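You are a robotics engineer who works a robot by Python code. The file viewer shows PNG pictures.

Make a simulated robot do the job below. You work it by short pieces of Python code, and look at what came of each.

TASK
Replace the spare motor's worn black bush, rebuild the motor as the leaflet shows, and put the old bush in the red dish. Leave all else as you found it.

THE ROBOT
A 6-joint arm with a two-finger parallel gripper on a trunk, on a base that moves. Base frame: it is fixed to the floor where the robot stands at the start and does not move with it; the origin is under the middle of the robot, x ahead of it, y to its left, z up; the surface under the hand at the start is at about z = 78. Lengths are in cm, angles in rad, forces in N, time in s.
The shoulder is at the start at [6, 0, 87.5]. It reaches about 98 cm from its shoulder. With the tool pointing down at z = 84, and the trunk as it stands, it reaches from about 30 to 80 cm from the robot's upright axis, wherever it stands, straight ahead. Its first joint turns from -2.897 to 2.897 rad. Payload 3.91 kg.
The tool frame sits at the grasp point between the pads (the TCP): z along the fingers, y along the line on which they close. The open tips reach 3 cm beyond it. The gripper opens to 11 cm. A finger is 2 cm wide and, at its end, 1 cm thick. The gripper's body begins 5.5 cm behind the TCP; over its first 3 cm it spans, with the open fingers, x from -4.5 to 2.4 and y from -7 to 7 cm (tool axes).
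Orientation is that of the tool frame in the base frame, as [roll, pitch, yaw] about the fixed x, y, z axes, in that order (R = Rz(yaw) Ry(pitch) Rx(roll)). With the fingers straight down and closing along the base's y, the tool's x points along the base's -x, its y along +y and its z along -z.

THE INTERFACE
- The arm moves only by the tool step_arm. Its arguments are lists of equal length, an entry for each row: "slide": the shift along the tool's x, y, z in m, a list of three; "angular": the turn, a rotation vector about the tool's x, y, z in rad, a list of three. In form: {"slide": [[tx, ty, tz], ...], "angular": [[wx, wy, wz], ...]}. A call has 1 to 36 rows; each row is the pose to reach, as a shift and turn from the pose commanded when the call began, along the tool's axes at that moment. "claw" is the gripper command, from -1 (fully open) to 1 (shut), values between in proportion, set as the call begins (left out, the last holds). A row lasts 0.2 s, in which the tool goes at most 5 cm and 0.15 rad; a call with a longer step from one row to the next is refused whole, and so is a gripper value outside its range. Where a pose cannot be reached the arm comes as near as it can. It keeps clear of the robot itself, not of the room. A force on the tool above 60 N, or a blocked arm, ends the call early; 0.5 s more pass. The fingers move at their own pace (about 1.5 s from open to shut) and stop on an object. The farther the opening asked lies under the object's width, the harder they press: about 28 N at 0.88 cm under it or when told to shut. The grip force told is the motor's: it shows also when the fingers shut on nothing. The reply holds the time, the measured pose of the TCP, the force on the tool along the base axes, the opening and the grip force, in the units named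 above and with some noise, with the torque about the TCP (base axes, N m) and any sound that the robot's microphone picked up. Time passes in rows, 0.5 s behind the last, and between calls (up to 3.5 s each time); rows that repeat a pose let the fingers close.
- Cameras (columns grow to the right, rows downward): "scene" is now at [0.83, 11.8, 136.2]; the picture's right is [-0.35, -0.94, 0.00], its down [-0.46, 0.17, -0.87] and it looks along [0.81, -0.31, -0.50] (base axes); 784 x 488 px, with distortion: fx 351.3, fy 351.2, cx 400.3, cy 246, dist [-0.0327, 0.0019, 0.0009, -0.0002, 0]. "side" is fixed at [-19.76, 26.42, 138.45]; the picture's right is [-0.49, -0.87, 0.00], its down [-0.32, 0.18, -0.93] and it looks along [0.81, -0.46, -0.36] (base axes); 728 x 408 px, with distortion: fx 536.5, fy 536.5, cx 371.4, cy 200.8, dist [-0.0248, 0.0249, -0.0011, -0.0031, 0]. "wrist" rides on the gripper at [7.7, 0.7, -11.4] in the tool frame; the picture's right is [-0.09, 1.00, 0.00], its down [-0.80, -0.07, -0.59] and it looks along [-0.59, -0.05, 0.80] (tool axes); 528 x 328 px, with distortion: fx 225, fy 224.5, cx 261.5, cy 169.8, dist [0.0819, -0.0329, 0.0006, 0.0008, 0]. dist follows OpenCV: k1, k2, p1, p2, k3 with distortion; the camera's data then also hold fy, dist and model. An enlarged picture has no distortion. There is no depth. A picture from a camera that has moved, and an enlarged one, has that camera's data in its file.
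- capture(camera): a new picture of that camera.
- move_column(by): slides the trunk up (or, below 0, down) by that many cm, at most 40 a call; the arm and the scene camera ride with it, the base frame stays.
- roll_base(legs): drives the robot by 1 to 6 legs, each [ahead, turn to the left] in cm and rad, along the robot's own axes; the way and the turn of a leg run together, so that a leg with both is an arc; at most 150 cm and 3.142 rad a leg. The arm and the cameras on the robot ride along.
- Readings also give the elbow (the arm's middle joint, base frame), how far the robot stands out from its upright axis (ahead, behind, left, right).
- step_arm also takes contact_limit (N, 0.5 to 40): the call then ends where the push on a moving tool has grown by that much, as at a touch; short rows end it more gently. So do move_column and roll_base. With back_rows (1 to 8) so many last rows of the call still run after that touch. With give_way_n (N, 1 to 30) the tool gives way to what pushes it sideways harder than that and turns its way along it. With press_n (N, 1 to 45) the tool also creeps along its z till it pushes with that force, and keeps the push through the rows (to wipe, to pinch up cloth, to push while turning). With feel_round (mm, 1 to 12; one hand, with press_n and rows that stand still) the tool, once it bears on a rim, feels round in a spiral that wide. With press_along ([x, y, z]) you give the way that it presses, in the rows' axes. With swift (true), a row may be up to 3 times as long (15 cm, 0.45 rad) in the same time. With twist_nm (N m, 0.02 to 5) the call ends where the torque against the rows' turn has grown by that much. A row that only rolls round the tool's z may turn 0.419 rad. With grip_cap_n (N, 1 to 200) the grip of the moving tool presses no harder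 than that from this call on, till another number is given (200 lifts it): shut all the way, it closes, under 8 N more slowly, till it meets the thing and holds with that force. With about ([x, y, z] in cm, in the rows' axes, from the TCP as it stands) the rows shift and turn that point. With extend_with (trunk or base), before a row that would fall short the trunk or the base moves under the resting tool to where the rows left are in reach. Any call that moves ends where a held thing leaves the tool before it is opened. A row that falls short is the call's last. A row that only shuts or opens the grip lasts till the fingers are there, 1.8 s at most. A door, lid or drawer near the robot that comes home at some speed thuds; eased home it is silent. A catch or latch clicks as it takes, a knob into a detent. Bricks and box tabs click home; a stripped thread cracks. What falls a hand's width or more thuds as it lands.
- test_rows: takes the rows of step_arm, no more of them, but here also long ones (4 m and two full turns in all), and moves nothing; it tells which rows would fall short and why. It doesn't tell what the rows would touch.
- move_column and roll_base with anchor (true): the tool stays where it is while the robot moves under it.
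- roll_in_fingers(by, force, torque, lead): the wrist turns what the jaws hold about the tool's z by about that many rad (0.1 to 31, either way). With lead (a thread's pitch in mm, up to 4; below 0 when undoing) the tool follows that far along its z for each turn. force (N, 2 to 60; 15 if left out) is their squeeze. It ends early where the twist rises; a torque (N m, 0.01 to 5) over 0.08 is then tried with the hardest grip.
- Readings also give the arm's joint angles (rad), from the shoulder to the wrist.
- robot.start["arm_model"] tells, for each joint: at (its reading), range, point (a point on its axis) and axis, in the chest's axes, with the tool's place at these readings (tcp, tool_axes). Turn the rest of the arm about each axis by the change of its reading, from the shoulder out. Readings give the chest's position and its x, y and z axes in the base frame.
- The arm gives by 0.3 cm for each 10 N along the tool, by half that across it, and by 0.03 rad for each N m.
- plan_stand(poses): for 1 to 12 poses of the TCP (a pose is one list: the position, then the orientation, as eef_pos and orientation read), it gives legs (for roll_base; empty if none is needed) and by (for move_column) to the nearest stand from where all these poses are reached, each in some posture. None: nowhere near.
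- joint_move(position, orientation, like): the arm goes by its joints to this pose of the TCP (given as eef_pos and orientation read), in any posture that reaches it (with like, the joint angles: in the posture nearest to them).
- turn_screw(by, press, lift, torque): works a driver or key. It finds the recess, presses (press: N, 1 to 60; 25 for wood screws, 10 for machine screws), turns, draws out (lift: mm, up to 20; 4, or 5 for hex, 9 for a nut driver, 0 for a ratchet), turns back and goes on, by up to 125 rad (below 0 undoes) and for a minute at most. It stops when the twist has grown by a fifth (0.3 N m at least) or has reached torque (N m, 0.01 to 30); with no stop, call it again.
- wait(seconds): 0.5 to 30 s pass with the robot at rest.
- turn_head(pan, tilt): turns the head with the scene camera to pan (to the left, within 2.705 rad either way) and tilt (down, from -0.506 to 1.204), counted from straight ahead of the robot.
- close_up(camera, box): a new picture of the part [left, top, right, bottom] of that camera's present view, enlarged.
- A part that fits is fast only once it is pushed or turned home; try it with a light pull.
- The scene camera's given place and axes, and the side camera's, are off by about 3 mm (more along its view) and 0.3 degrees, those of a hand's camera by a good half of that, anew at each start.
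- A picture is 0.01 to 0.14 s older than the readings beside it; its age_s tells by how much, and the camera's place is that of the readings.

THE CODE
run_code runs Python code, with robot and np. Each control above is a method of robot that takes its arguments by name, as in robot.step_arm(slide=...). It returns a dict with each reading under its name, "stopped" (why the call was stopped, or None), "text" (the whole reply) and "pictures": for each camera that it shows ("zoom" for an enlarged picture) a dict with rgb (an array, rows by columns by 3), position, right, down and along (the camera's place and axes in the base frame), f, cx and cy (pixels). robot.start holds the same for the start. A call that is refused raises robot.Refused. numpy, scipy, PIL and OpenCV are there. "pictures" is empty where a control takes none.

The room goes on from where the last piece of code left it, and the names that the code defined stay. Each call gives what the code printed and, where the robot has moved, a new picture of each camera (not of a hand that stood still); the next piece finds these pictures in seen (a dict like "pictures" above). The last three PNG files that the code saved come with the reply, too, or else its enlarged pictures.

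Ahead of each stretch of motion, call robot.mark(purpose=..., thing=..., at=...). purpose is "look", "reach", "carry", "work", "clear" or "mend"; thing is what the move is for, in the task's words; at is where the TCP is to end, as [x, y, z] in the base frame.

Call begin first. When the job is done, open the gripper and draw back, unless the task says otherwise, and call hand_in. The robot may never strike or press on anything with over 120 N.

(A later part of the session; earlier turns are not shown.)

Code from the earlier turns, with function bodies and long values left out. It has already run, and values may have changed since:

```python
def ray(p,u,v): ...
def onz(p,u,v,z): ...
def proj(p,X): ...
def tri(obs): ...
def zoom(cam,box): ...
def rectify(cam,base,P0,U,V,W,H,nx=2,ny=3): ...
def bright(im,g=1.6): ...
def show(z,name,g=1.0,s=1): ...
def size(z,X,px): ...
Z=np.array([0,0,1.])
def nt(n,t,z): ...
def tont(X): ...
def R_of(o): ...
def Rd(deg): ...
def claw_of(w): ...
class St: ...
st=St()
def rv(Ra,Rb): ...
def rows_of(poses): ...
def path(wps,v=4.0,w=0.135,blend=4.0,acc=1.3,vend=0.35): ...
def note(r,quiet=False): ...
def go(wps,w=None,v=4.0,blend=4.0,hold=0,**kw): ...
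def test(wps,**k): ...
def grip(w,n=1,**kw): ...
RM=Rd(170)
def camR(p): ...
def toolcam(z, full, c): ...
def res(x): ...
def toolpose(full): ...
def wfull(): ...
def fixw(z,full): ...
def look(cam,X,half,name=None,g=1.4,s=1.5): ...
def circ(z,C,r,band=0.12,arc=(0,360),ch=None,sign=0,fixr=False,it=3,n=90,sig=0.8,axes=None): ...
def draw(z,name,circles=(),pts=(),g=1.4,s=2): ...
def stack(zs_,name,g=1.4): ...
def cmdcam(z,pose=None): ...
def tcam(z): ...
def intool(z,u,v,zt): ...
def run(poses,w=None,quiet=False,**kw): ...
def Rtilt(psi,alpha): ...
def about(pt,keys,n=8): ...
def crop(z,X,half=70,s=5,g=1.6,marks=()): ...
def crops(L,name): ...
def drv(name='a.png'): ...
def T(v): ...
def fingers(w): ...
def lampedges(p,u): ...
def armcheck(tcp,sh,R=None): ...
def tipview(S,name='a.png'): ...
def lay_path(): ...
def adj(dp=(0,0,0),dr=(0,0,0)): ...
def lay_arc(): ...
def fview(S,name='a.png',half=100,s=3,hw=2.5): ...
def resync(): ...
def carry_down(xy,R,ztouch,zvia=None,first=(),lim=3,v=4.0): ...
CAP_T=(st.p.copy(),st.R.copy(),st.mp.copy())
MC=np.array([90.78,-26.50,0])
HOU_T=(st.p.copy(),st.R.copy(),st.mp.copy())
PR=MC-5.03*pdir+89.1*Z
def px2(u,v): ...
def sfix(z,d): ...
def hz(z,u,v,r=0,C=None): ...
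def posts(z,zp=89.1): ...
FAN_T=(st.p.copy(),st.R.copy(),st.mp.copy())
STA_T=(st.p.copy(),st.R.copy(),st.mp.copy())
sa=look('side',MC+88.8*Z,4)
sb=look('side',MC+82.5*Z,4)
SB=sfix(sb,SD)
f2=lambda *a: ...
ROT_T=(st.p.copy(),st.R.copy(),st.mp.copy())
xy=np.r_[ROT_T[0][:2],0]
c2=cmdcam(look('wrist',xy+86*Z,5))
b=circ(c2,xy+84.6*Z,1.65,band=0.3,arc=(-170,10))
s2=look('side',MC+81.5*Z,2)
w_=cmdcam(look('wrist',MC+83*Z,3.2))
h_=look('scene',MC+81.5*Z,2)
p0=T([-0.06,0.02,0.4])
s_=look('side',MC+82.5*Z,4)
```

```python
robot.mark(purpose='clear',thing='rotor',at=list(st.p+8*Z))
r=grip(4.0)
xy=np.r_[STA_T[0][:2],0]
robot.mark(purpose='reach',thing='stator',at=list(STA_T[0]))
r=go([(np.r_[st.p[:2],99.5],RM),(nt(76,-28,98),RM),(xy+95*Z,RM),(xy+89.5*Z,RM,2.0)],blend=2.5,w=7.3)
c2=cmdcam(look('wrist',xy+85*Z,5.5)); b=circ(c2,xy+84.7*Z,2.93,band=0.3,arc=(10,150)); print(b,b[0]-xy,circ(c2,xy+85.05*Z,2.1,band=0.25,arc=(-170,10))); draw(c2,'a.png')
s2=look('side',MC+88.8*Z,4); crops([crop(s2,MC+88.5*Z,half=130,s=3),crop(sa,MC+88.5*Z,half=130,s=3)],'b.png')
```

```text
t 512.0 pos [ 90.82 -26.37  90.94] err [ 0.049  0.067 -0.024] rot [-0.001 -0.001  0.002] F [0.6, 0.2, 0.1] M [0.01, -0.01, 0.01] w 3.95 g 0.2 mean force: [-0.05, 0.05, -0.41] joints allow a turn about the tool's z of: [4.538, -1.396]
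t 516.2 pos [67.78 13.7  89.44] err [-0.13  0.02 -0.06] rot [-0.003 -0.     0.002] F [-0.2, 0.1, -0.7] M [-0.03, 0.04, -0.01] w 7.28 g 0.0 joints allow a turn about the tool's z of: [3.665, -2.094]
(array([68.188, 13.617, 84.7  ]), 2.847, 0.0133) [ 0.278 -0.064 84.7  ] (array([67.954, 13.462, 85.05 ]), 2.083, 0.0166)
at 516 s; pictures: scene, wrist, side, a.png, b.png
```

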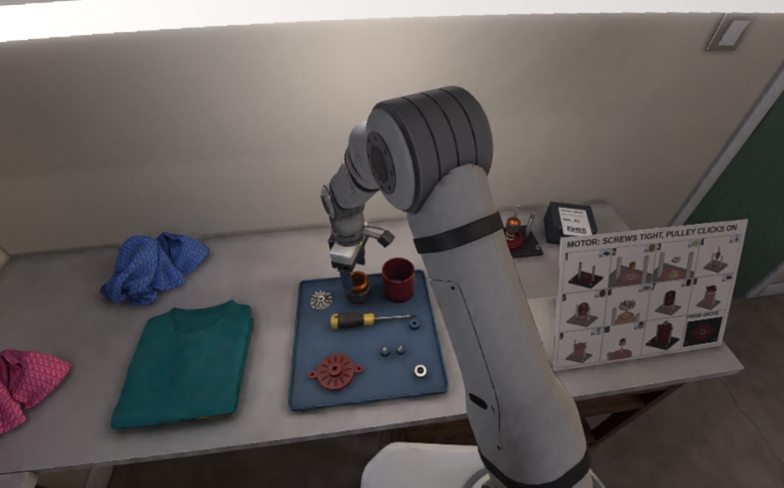

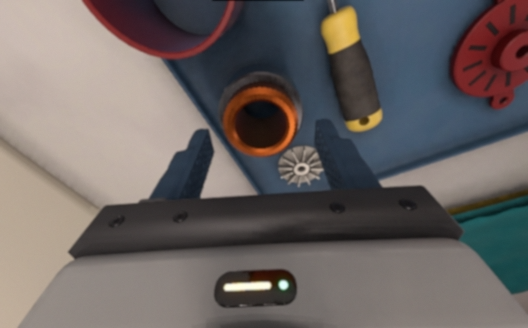

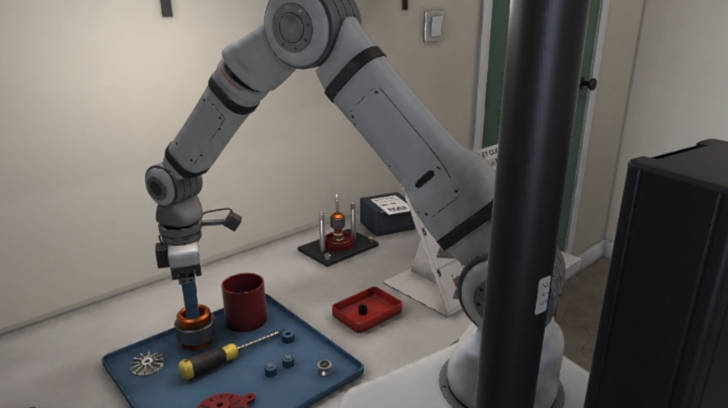

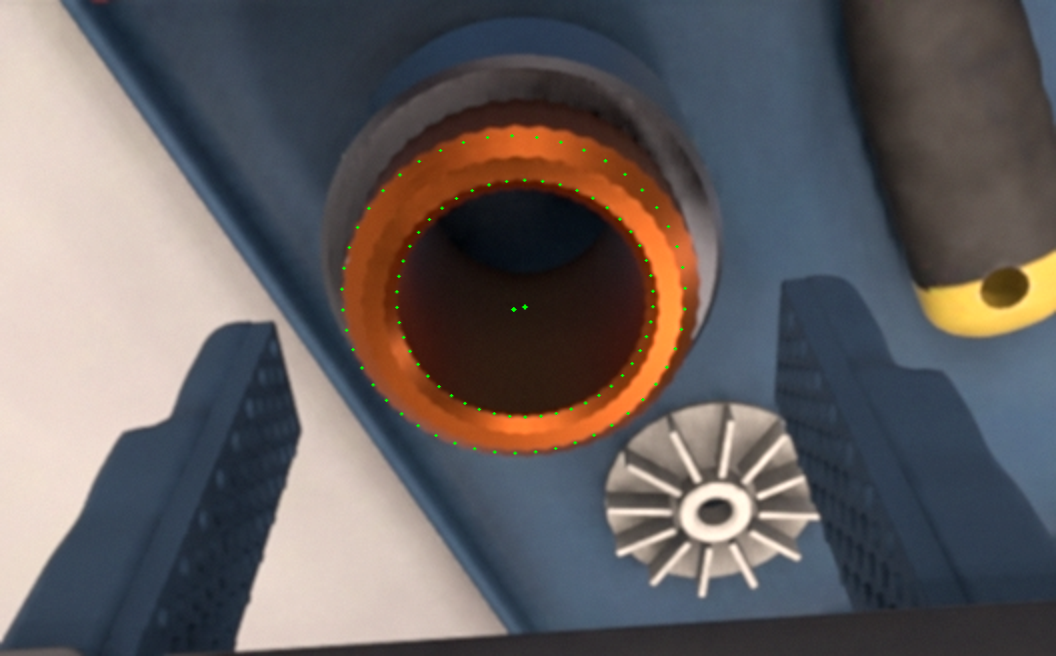

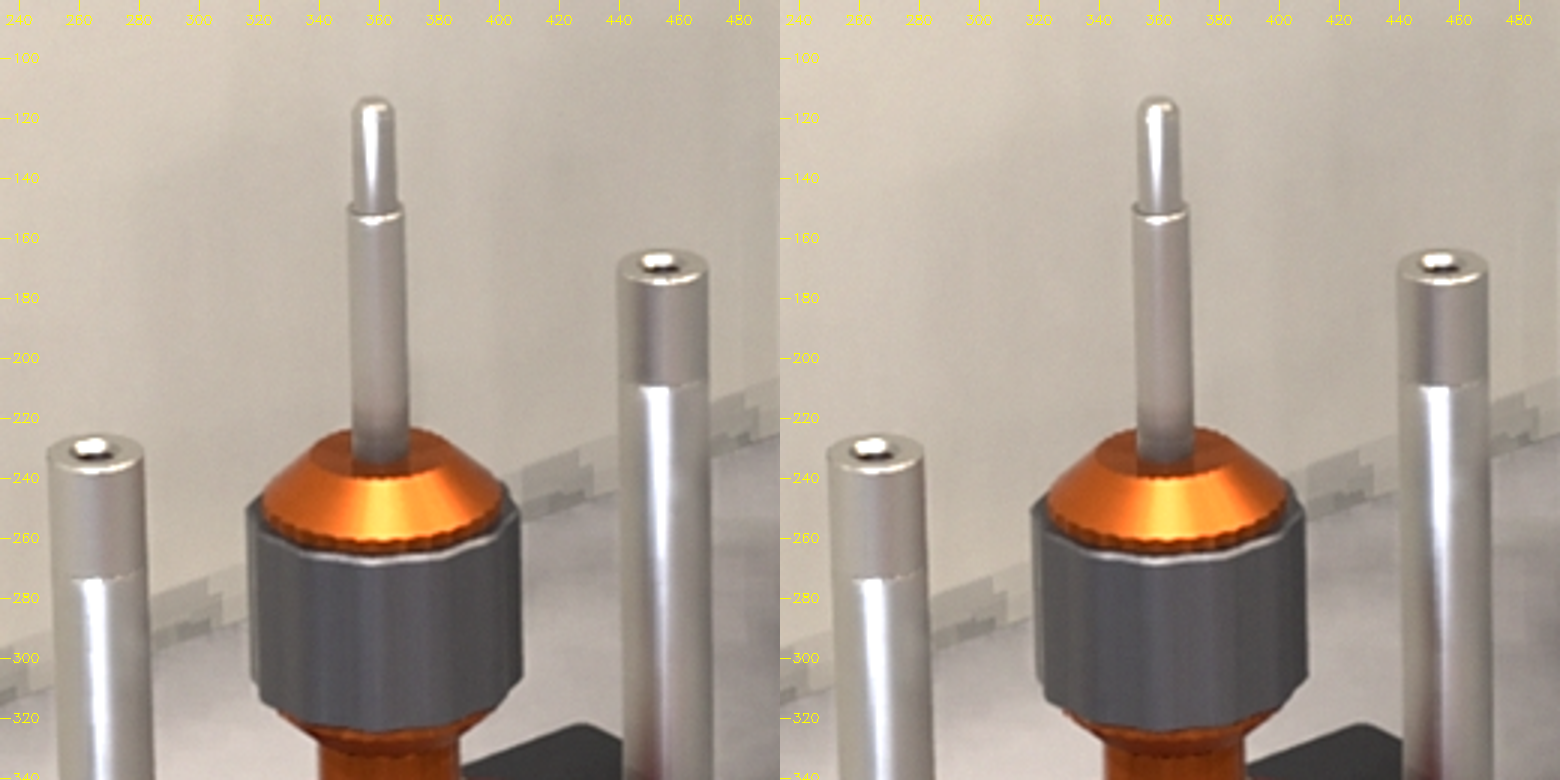

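```python
p0=st.p+np.array([0.11,-0.13,-2.95])
r=go([(p0+1*Z,RM,1.2),(p0,RM,0.6)],blend=0.3,contact_limit=4)
robot.mark(purpose='carry',thing='stator',at=list(MC+88.55*Z))
r=grip(0)
r=go([(st.p+1.5*Z,RM,1.0),(np.r_[st.p[:2],101],RM),(nt(76,-30,103.5),RM),(MC+103.8*Z,RM),(MC+95.7*Z,RM,1.5)],blend=2.0)
w_=cmdcam(look('wrist',MC+90*Z,8)); s_=look('side',MC+86*Z,4);h_=look('scene',MC+86*Z,4)
print('R post',circ(w_,PR,0.65,band=0.3)[0]-PR,'bell',circ(w_,MC+80.65*Z,4.0,band=0.25,arc=(-140,-90),fixr=True)[0]-MC)
crops([crop(s_,MC+86*Z,half=150,s=3),crop(h_,MC+86*Z,half=150,s=3)],'b.png');draw(w_,'a.png',pts=[T([0,0,k]) for k in (1.3,2.9,4.4)])
```

```text
t 517.9 pos [68.06 13.71 86.61] err [0.04 0.16 0.06] rot [-0.001 -0.001  0.002] F [0.1, 1.2, -0.3] M [0.04, -0.03, 0.03] w 7.28 g 0.1 joints allow a turn about the tool's z of: [3.665, -2.094]
t 519.0 pos [67.77 13.59 86.47] err [-0.25  0.04 -0.08] rot [-0.001 -0.     0.002] F [-0.8, -1.2, 0.8] M [0.01, -0.07, -0.02] w 5.83 g 28.0 mean force: [-0.06, -0.19, 0.57] joints allow a turn about the tool's z of: [3.665, -2.094]
t 524.7 pos [ 90.86 -26.53  95.74] err [ 0.08 -0.03  0.04] rot [-0.003 -0.     0.002] F [-0.5, 0.0, -4.9] M [-0.02, 0.0, 0.05] w 5.83 g 28.5 joints allow a turn about the tool's z of: [4.538, -1.396]
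R post [-0.05  -0.117  0.   ] bell [-0.015 -0.133 80.65 ]
at 525 s; pictures: scene, wrist, side, b.png, a.png
```

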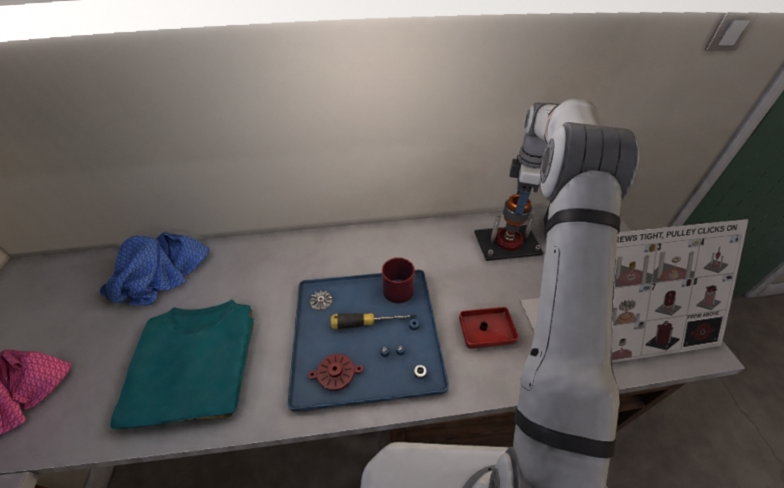

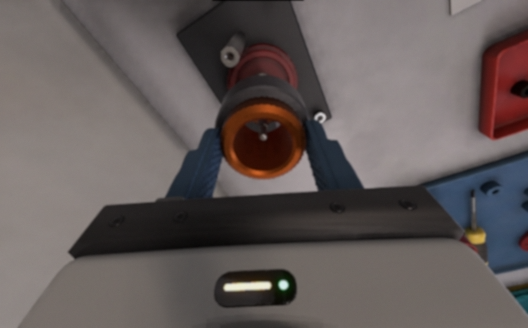

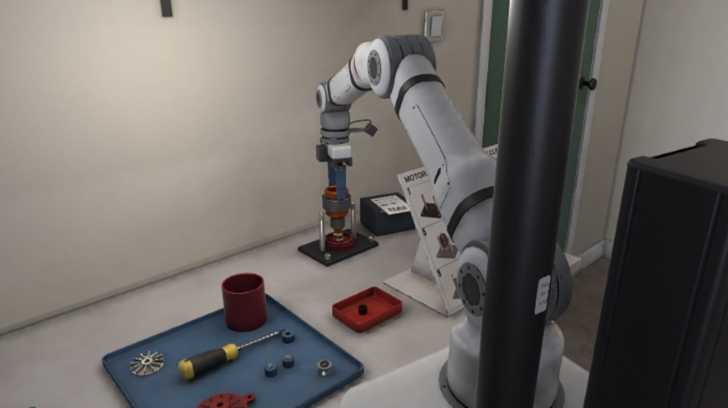

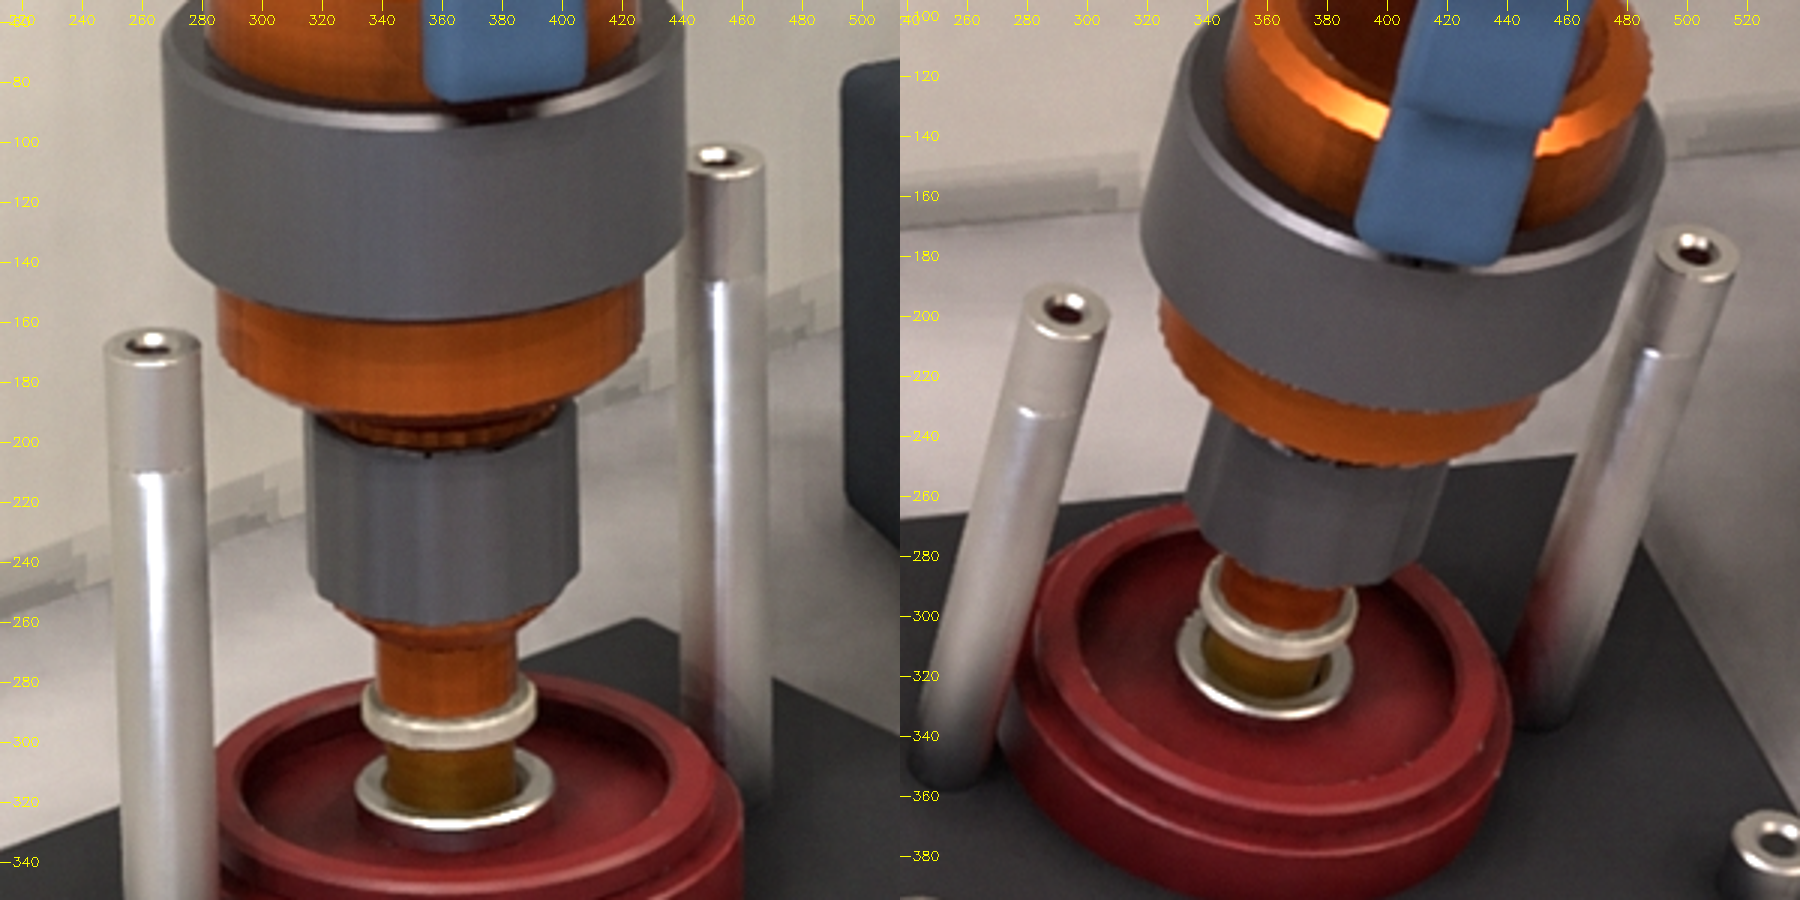

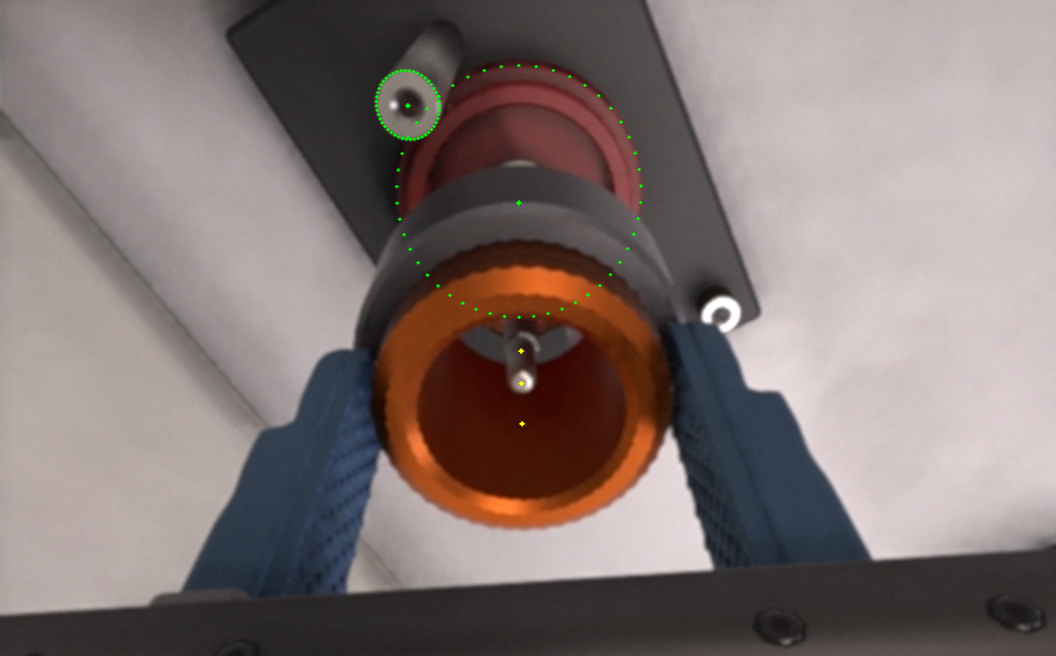

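```python
p0=T([0.13,0.01,0.3])
r=go([(p0,RM,0.4),(np.r_[p0[:2],89.8],RM,0.5),(np.r_[p0[:2],87.8],RM,0.25)],blend=0.02,contact_limit=6)
s_=look('side',MC+82.5*Z,4); 
crops([crop(s_,MC+83*Z,half=130,s=3),crop(SB if False else s_,MC+86*Z,half=130,s=3)],'b.png'); show(s_,'a.png',1.3,2)
```

```text
t 529.3 pos [ 90.82 -26.6   88.81] err [0.072 0.026 0.005] rot [-0.003 -0.     0.002] F [-1.0, -0.1, -3.2] M [-0.02, 0.0, 0.0] w 5.83 g 28.3 joints allow a turn about the tool's z of: [4.538, -1.396] stopped in row 20: the force on the tool changed by as much as was asked; the commanded pose now lies on the row's line, as far along as the tool got
cmd now [ 90.748 -26.626  88.805]
at 529 s; pictures: scene, wrist, side, b.png, a.png
```

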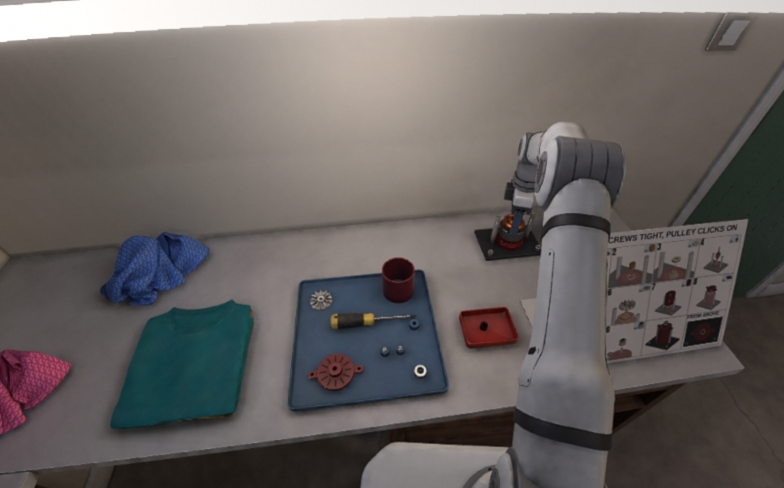

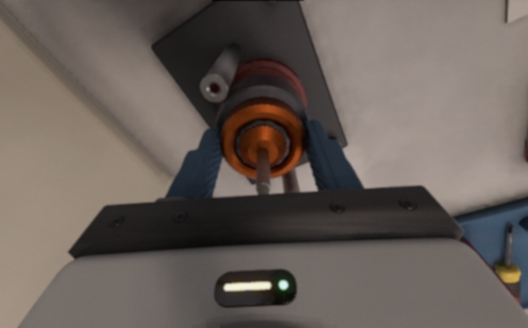

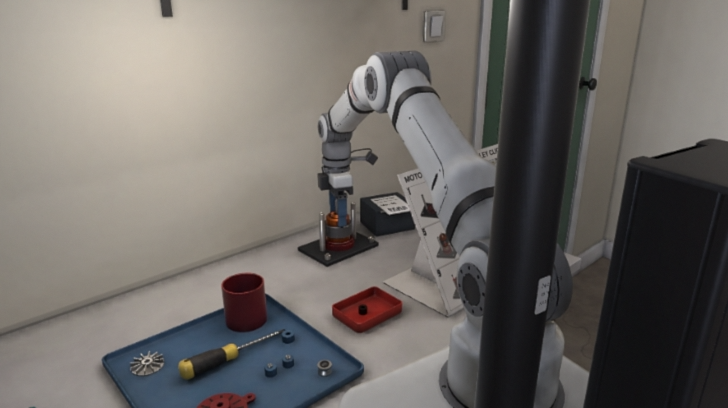

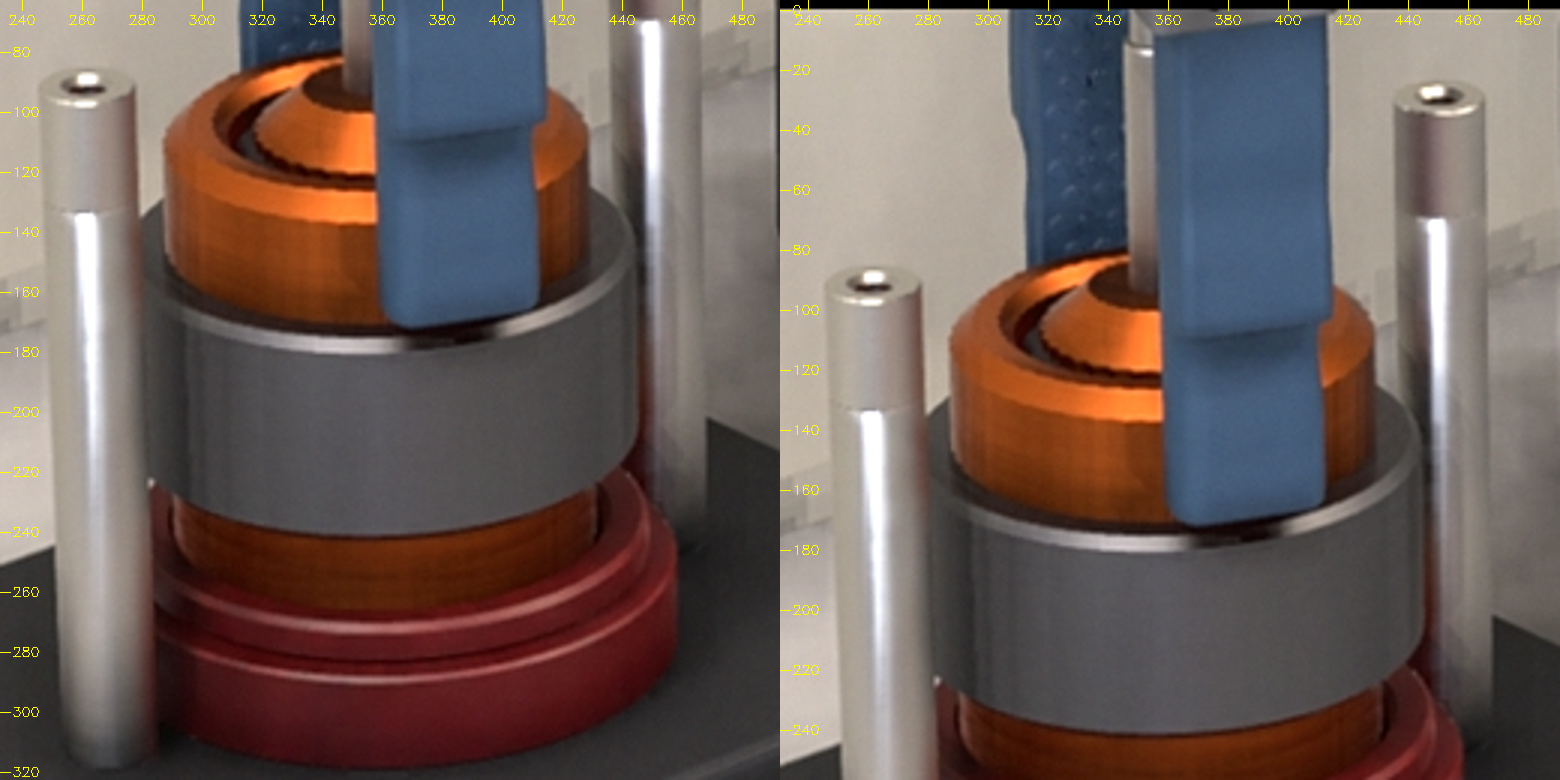

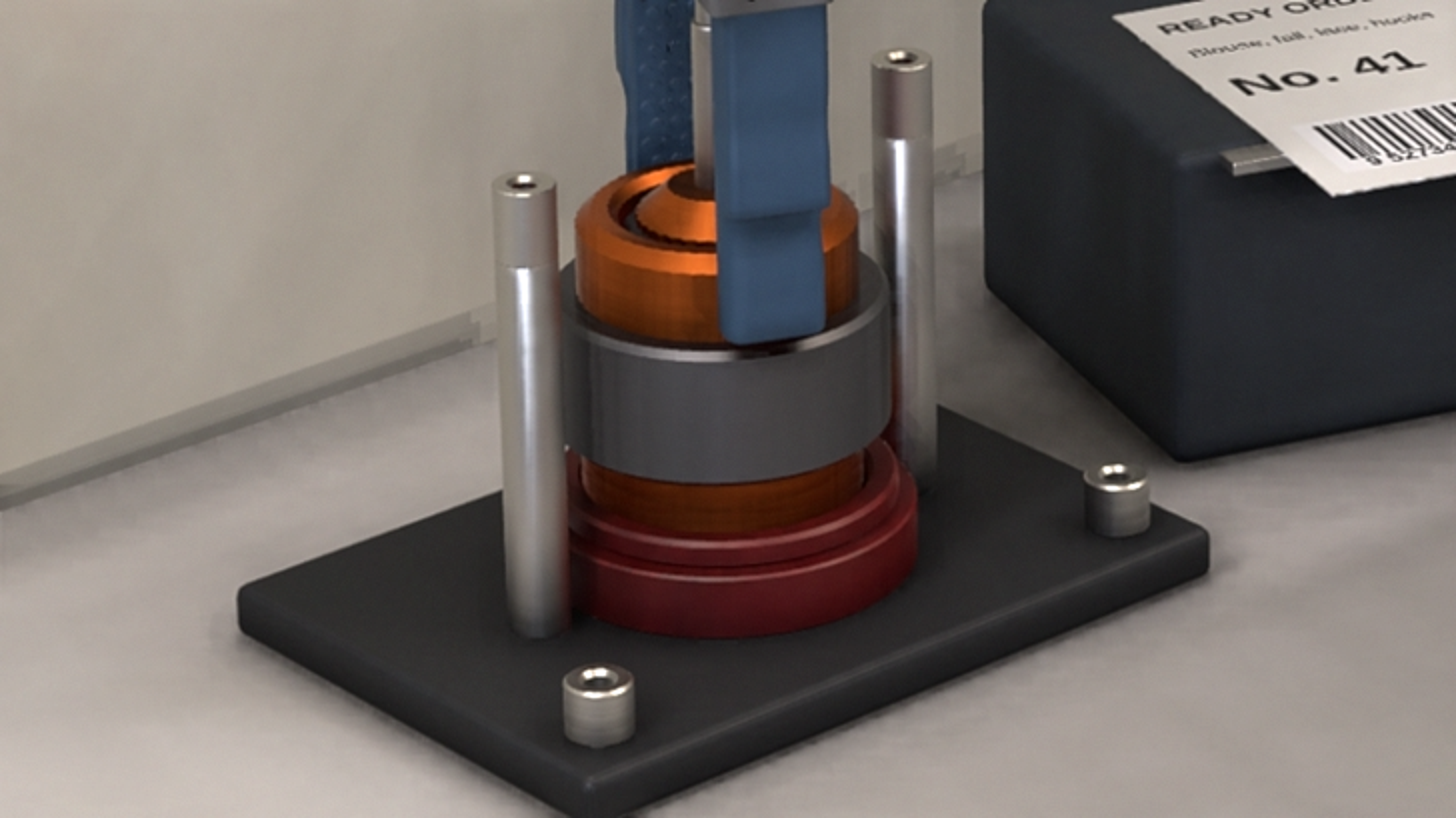

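```python
import inspect
print(FAN_T, HOU_T, CAP_T)
robot.mark(purpose='clear',thing='stator',at=[90.75,-26.63,99])
grip(7.2,n=2)
FT=np.array(FAN_T[0]); 
p0=st.p.copy()
wps=[(np.r_[p0[:2],96.5],RM,2.5),(np.r_[p0[:2],100],RM)]
r=go(wps,blend=2)
```

```text
(array([65.411, 22.848, 81.425]), array([[-0.174, -0.985,  0.   ],
       [-0.985,  0.174,  0.   ],
       [ 0.   ,  0.   , -1.   ]]), array([65.29, 22.67, 81.43])) (array([70.505,  3.712, 86.467]), array([[-0.174, -0.985,  0.   ],
       [-0.985,  0.174,  0.   ],
       [ 0.   ,  0.   , -1.   ]]), array([70.44,  3.8 , 86.47])) (array([47.294, 14.917, 82.685]), array([[-0.174, -0.985,  0.   ],
       [-0.985,  0.174,  0.   ],
       [ 0.   ,  0.   , -1.   ]]), array([47.31, 14.76, 82.68]))
t 530.0 pos [ 90.79 -26.59  88.71] err [ 0.042  0.036 -0.095] rot [-0.003 -0.     0.002] F [-0.1, 0.8, 0.1] M [0.0, -0.04, 0.04] w 7.2 g 0.0 mean force: [-0.05, 0.07, -1.11] joints allow a turn about the tool's z of: [4.538, -1.396]
t 532.2 pos [ 90.84 -26.56 100.04] err [0.092 0.066 0.04 ] rot [-0.003 -0.     0.002] F [-0.2, -0.5, 0.2] M [0.01, 0.01, 0.0] w 7.2 g 0.2 joints allow a turn about the tool's z of: [4.538, -1.396]
at 532 s; pictures: scene, wrist, side
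```

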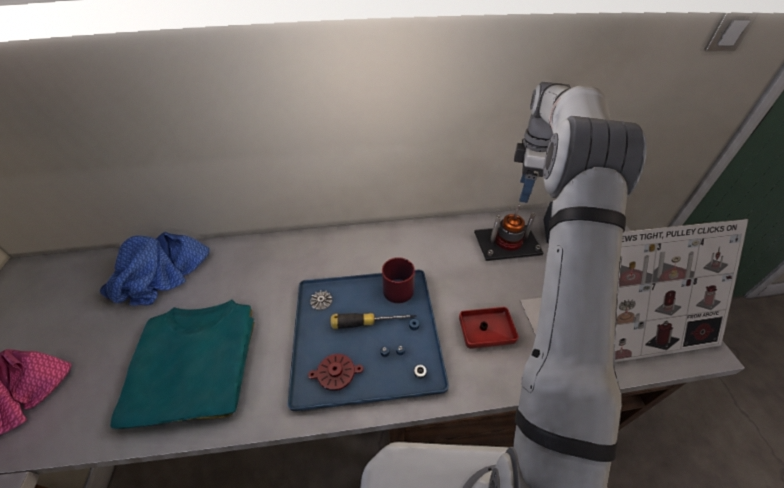

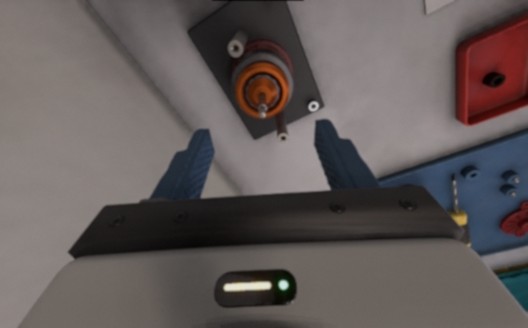

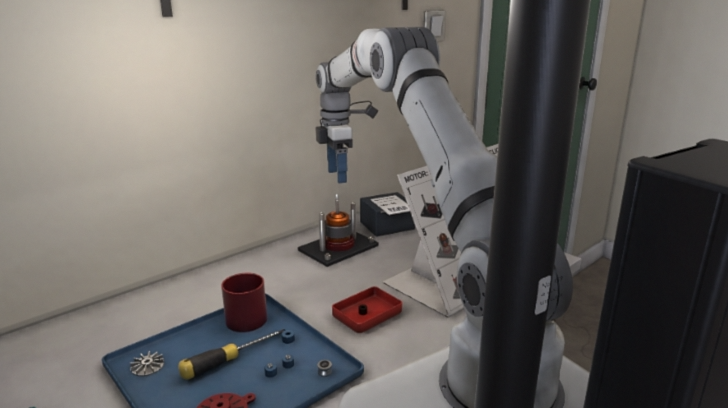

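```python
sA=look('side',MC+85*Z,8,'a.png')
wA=look('wrist',MC+86*Z,7,'b.png')
z=zoom('scene',[600,210,760,370]); show(z,'c.png',1.2,1.5)
print(tont(FT), tont(st.p))
```

```text
[69.     6.3   81.425] [ 81.579 -47.843 100.   ]
at 532 s; pictures: a.png, b.png, c.png
```

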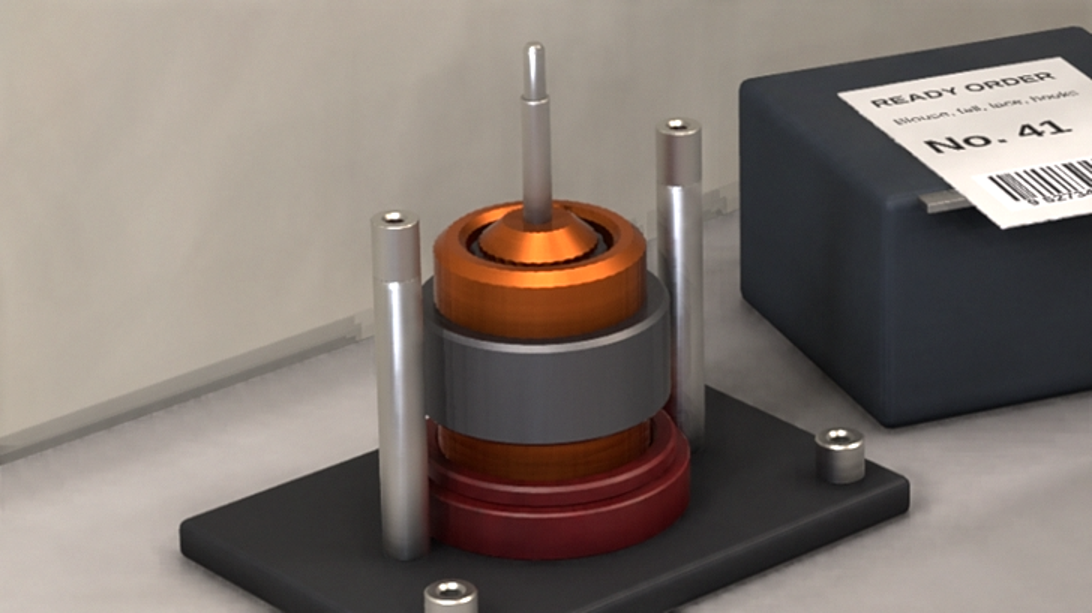

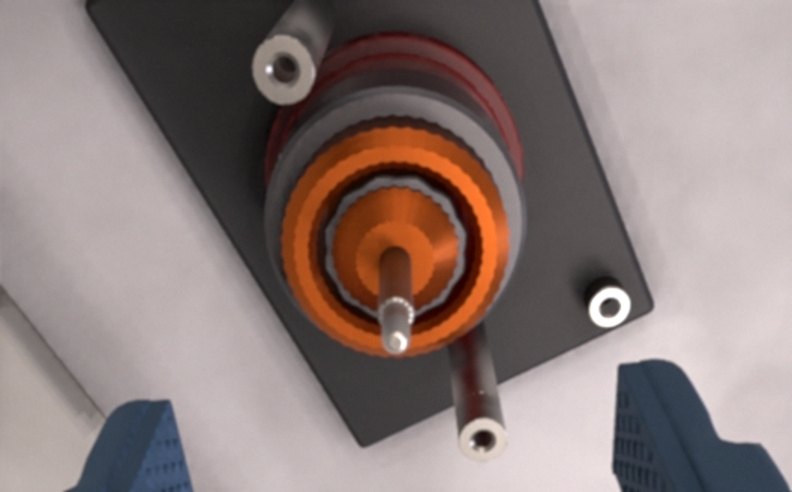

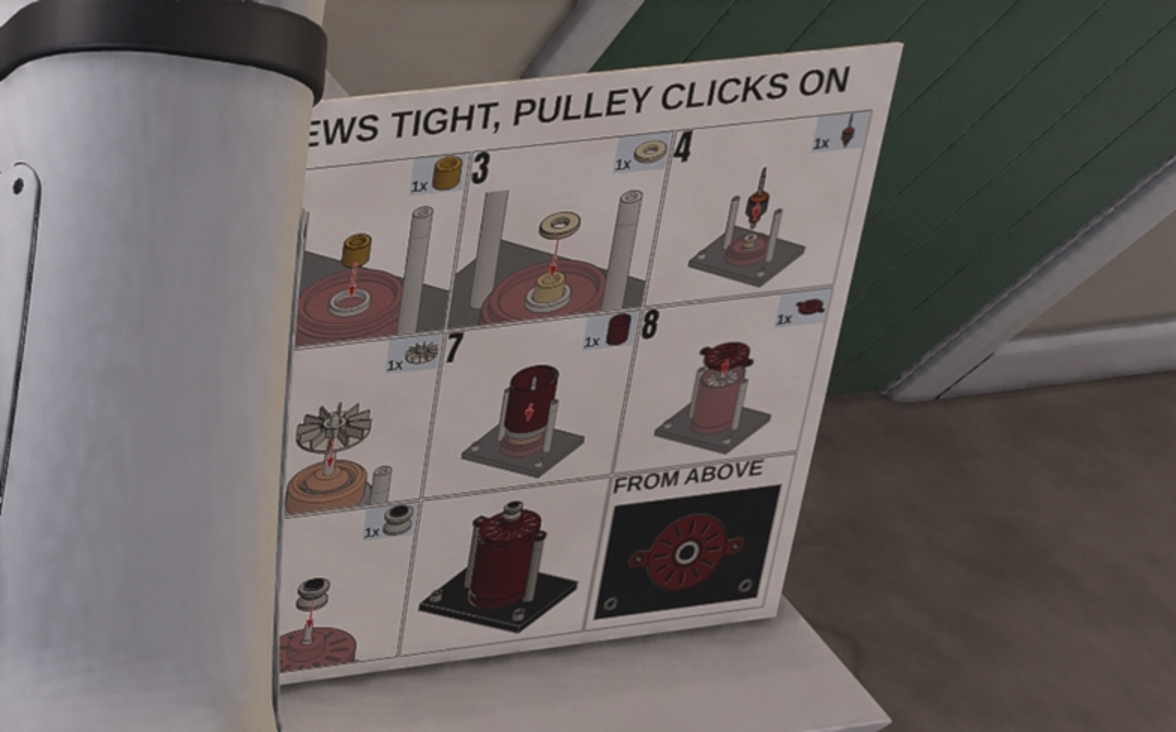

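```python
robot.mark(purpose='reach',thing='fan',at=list(FT))
r=go([(nt(74,-28,98),RM),(nt(69,0,95),RM),(FT+8*Z,RM),(FT+3.0*Z,RM,2.0)],w=6.5,blend=6)
z=look('wrist',np.r_[FT[:2],79],4.5)
t=tcam(z)
C=circ(t,[0,0,1.95+3.0],0.9,band=0.3); print(C)
C2=circ(t,[0,0,2.9+3.0],2.7,band=0.3); print(C2)
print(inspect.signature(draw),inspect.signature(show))
```

```text
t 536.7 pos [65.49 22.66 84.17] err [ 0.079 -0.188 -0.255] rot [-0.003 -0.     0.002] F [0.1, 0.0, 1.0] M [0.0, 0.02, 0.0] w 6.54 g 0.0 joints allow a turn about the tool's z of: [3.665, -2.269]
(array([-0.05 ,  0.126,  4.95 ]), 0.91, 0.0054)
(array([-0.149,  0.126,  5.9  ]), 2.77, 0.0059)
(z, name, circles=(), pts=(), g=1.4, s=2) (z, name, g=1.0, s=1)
at 537 s; pictures: scene, wrist, side, 654_zoom.png
```

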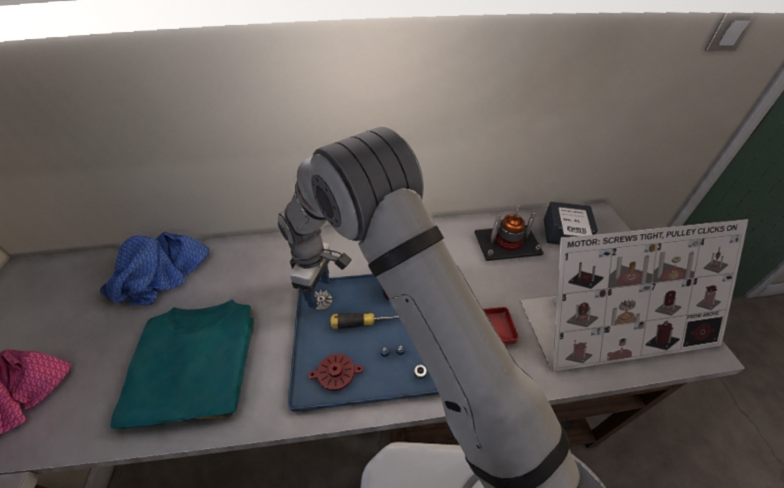

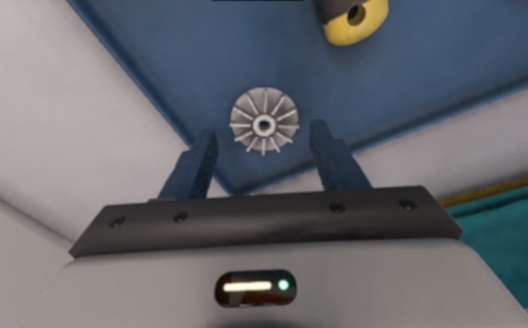

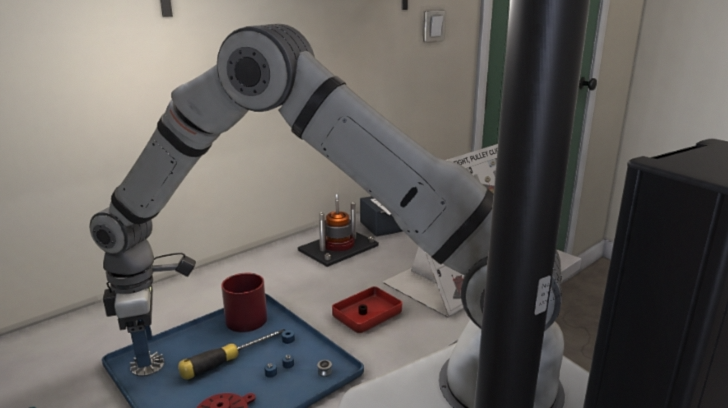

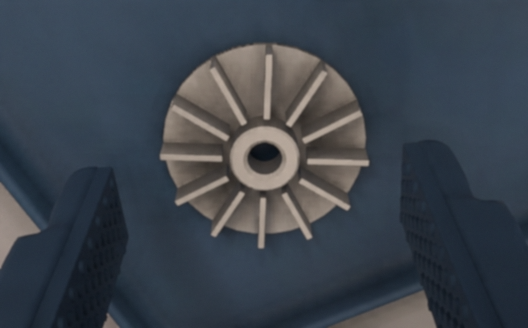

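```python
tg=T([0.0,0.12,2.8])
r=go([(tg,RM,0.8)],contact_limit=4)
r=grip(0,n=2,grip_cap_n=14)
z=look('wrist',np.r_[FT[:2],79],4.0,'a.png')
t=tcam(z); print(circ(t,[0,0,1.95],0.9,band=0.3), circ(t,[0,0,1.95],0.9,band=0.3,fixr=True))
```

```text
t 538.2 pos [65.22 22.9  81.4 ] err [-0.073  0.031 -0.225] rot [-0.003 -0.     0.002] F [-1.0, 0.9, 0.4] M [-0.01, -0.02, -0.02] w 6.51 g 0.1 joints allow a turn about the tool's z of: [3.665, -2.269]
t 539.6 pos [65.25 22.91 81.41] err [-0.043  0.041 -0.215] rot [-0.003 -0.     0.002] F [-0.1, -1.0, 1.2] M [0.02, -0.03, -0.01] w 5.28 g 13.3 mean force: [-0.16, 0.09, 1.05] joints allow a turn about the tool's z of: [3.665, -2.269]
(array([ 0.251, -0.01 ,  1.95 ]), 0.893, 0.0059) (array([ 0.251, -0.006,  1.95 ]), 0.9, 0.0066)
at 540 s; pictures: scene, wrist, side, a.png
```

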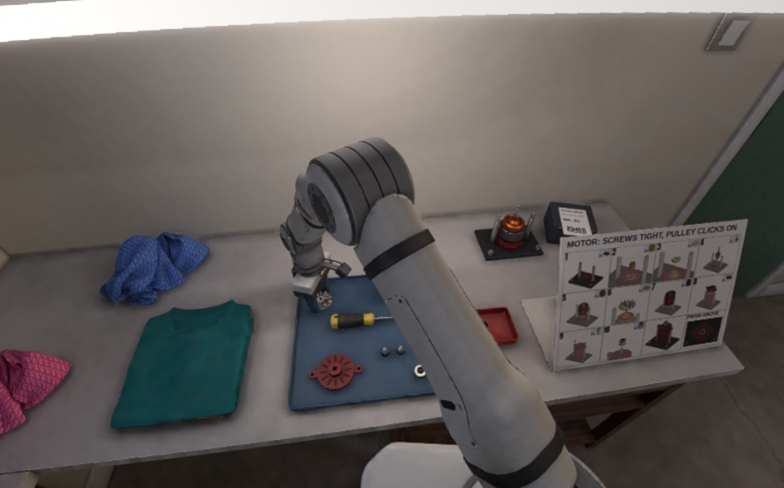

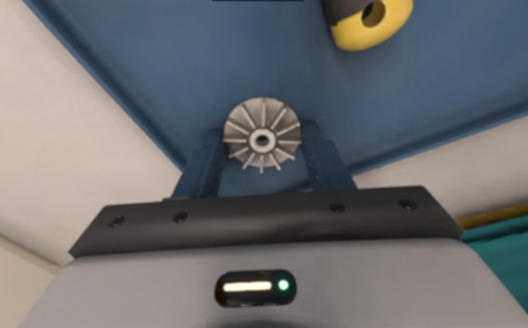

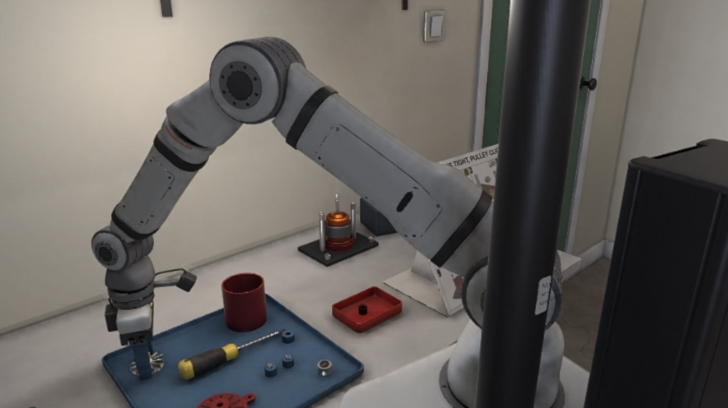

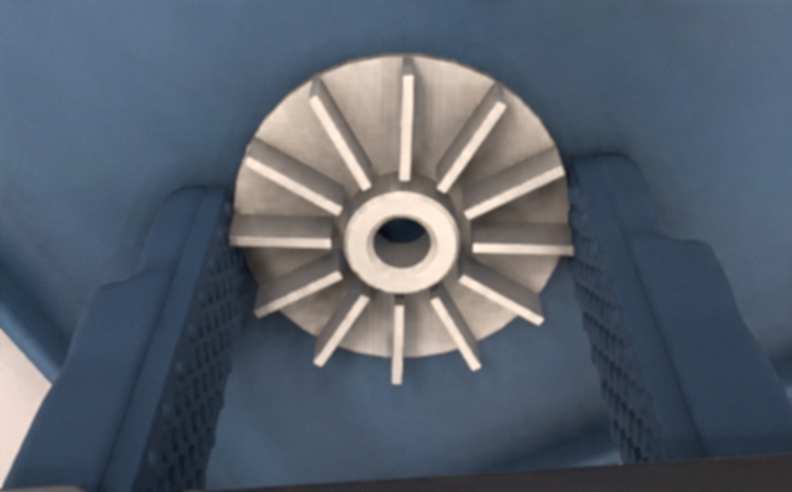

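```python
robot.mark(purpose='carry',thing='fan',at=[90.8,-26.3,90.6])
off=RM@np.array([0.22,0,0])
H=MC-off
p0=st.p.copy()
r=go([(p0+3*Z,RM,2.0),(np.r_[p0[:2],93.5],RM),(nt(73,-26,98.5),RM),(H+99.5*Z,RM),(H+96.6*Z,RM,1.5)],blend=6)
w1=look('wrist',MC+93.5*Z,4.0,'a.png'); s1=look('side',MC+92.5*Z,4.0,'b.png')
t=tcam(w1); print(circ(t,[0.22,0,1.95],0.9,band=0.3))
h1=look('scene',MC+92.5*Z,5.0,'c.png')
```

```text
t 544.5 pos [ 90.81 -26.3   96.51] err [-0.008 -0.017 -0.09 ] rot [-0.003 -0.     0.002] F [0.3, 0.4, 0.0] M [0.0, 0.03, 0.03] w 5.28 g 13.4 joints allow a turn about the tool's z of: [4.538, -1.396]
(array([0.24 , 0.006, 1.95 ]), 0.896, 0.008)
at 544 s; pictures: scene, wrist, side, a.png, b.png, c.png
```

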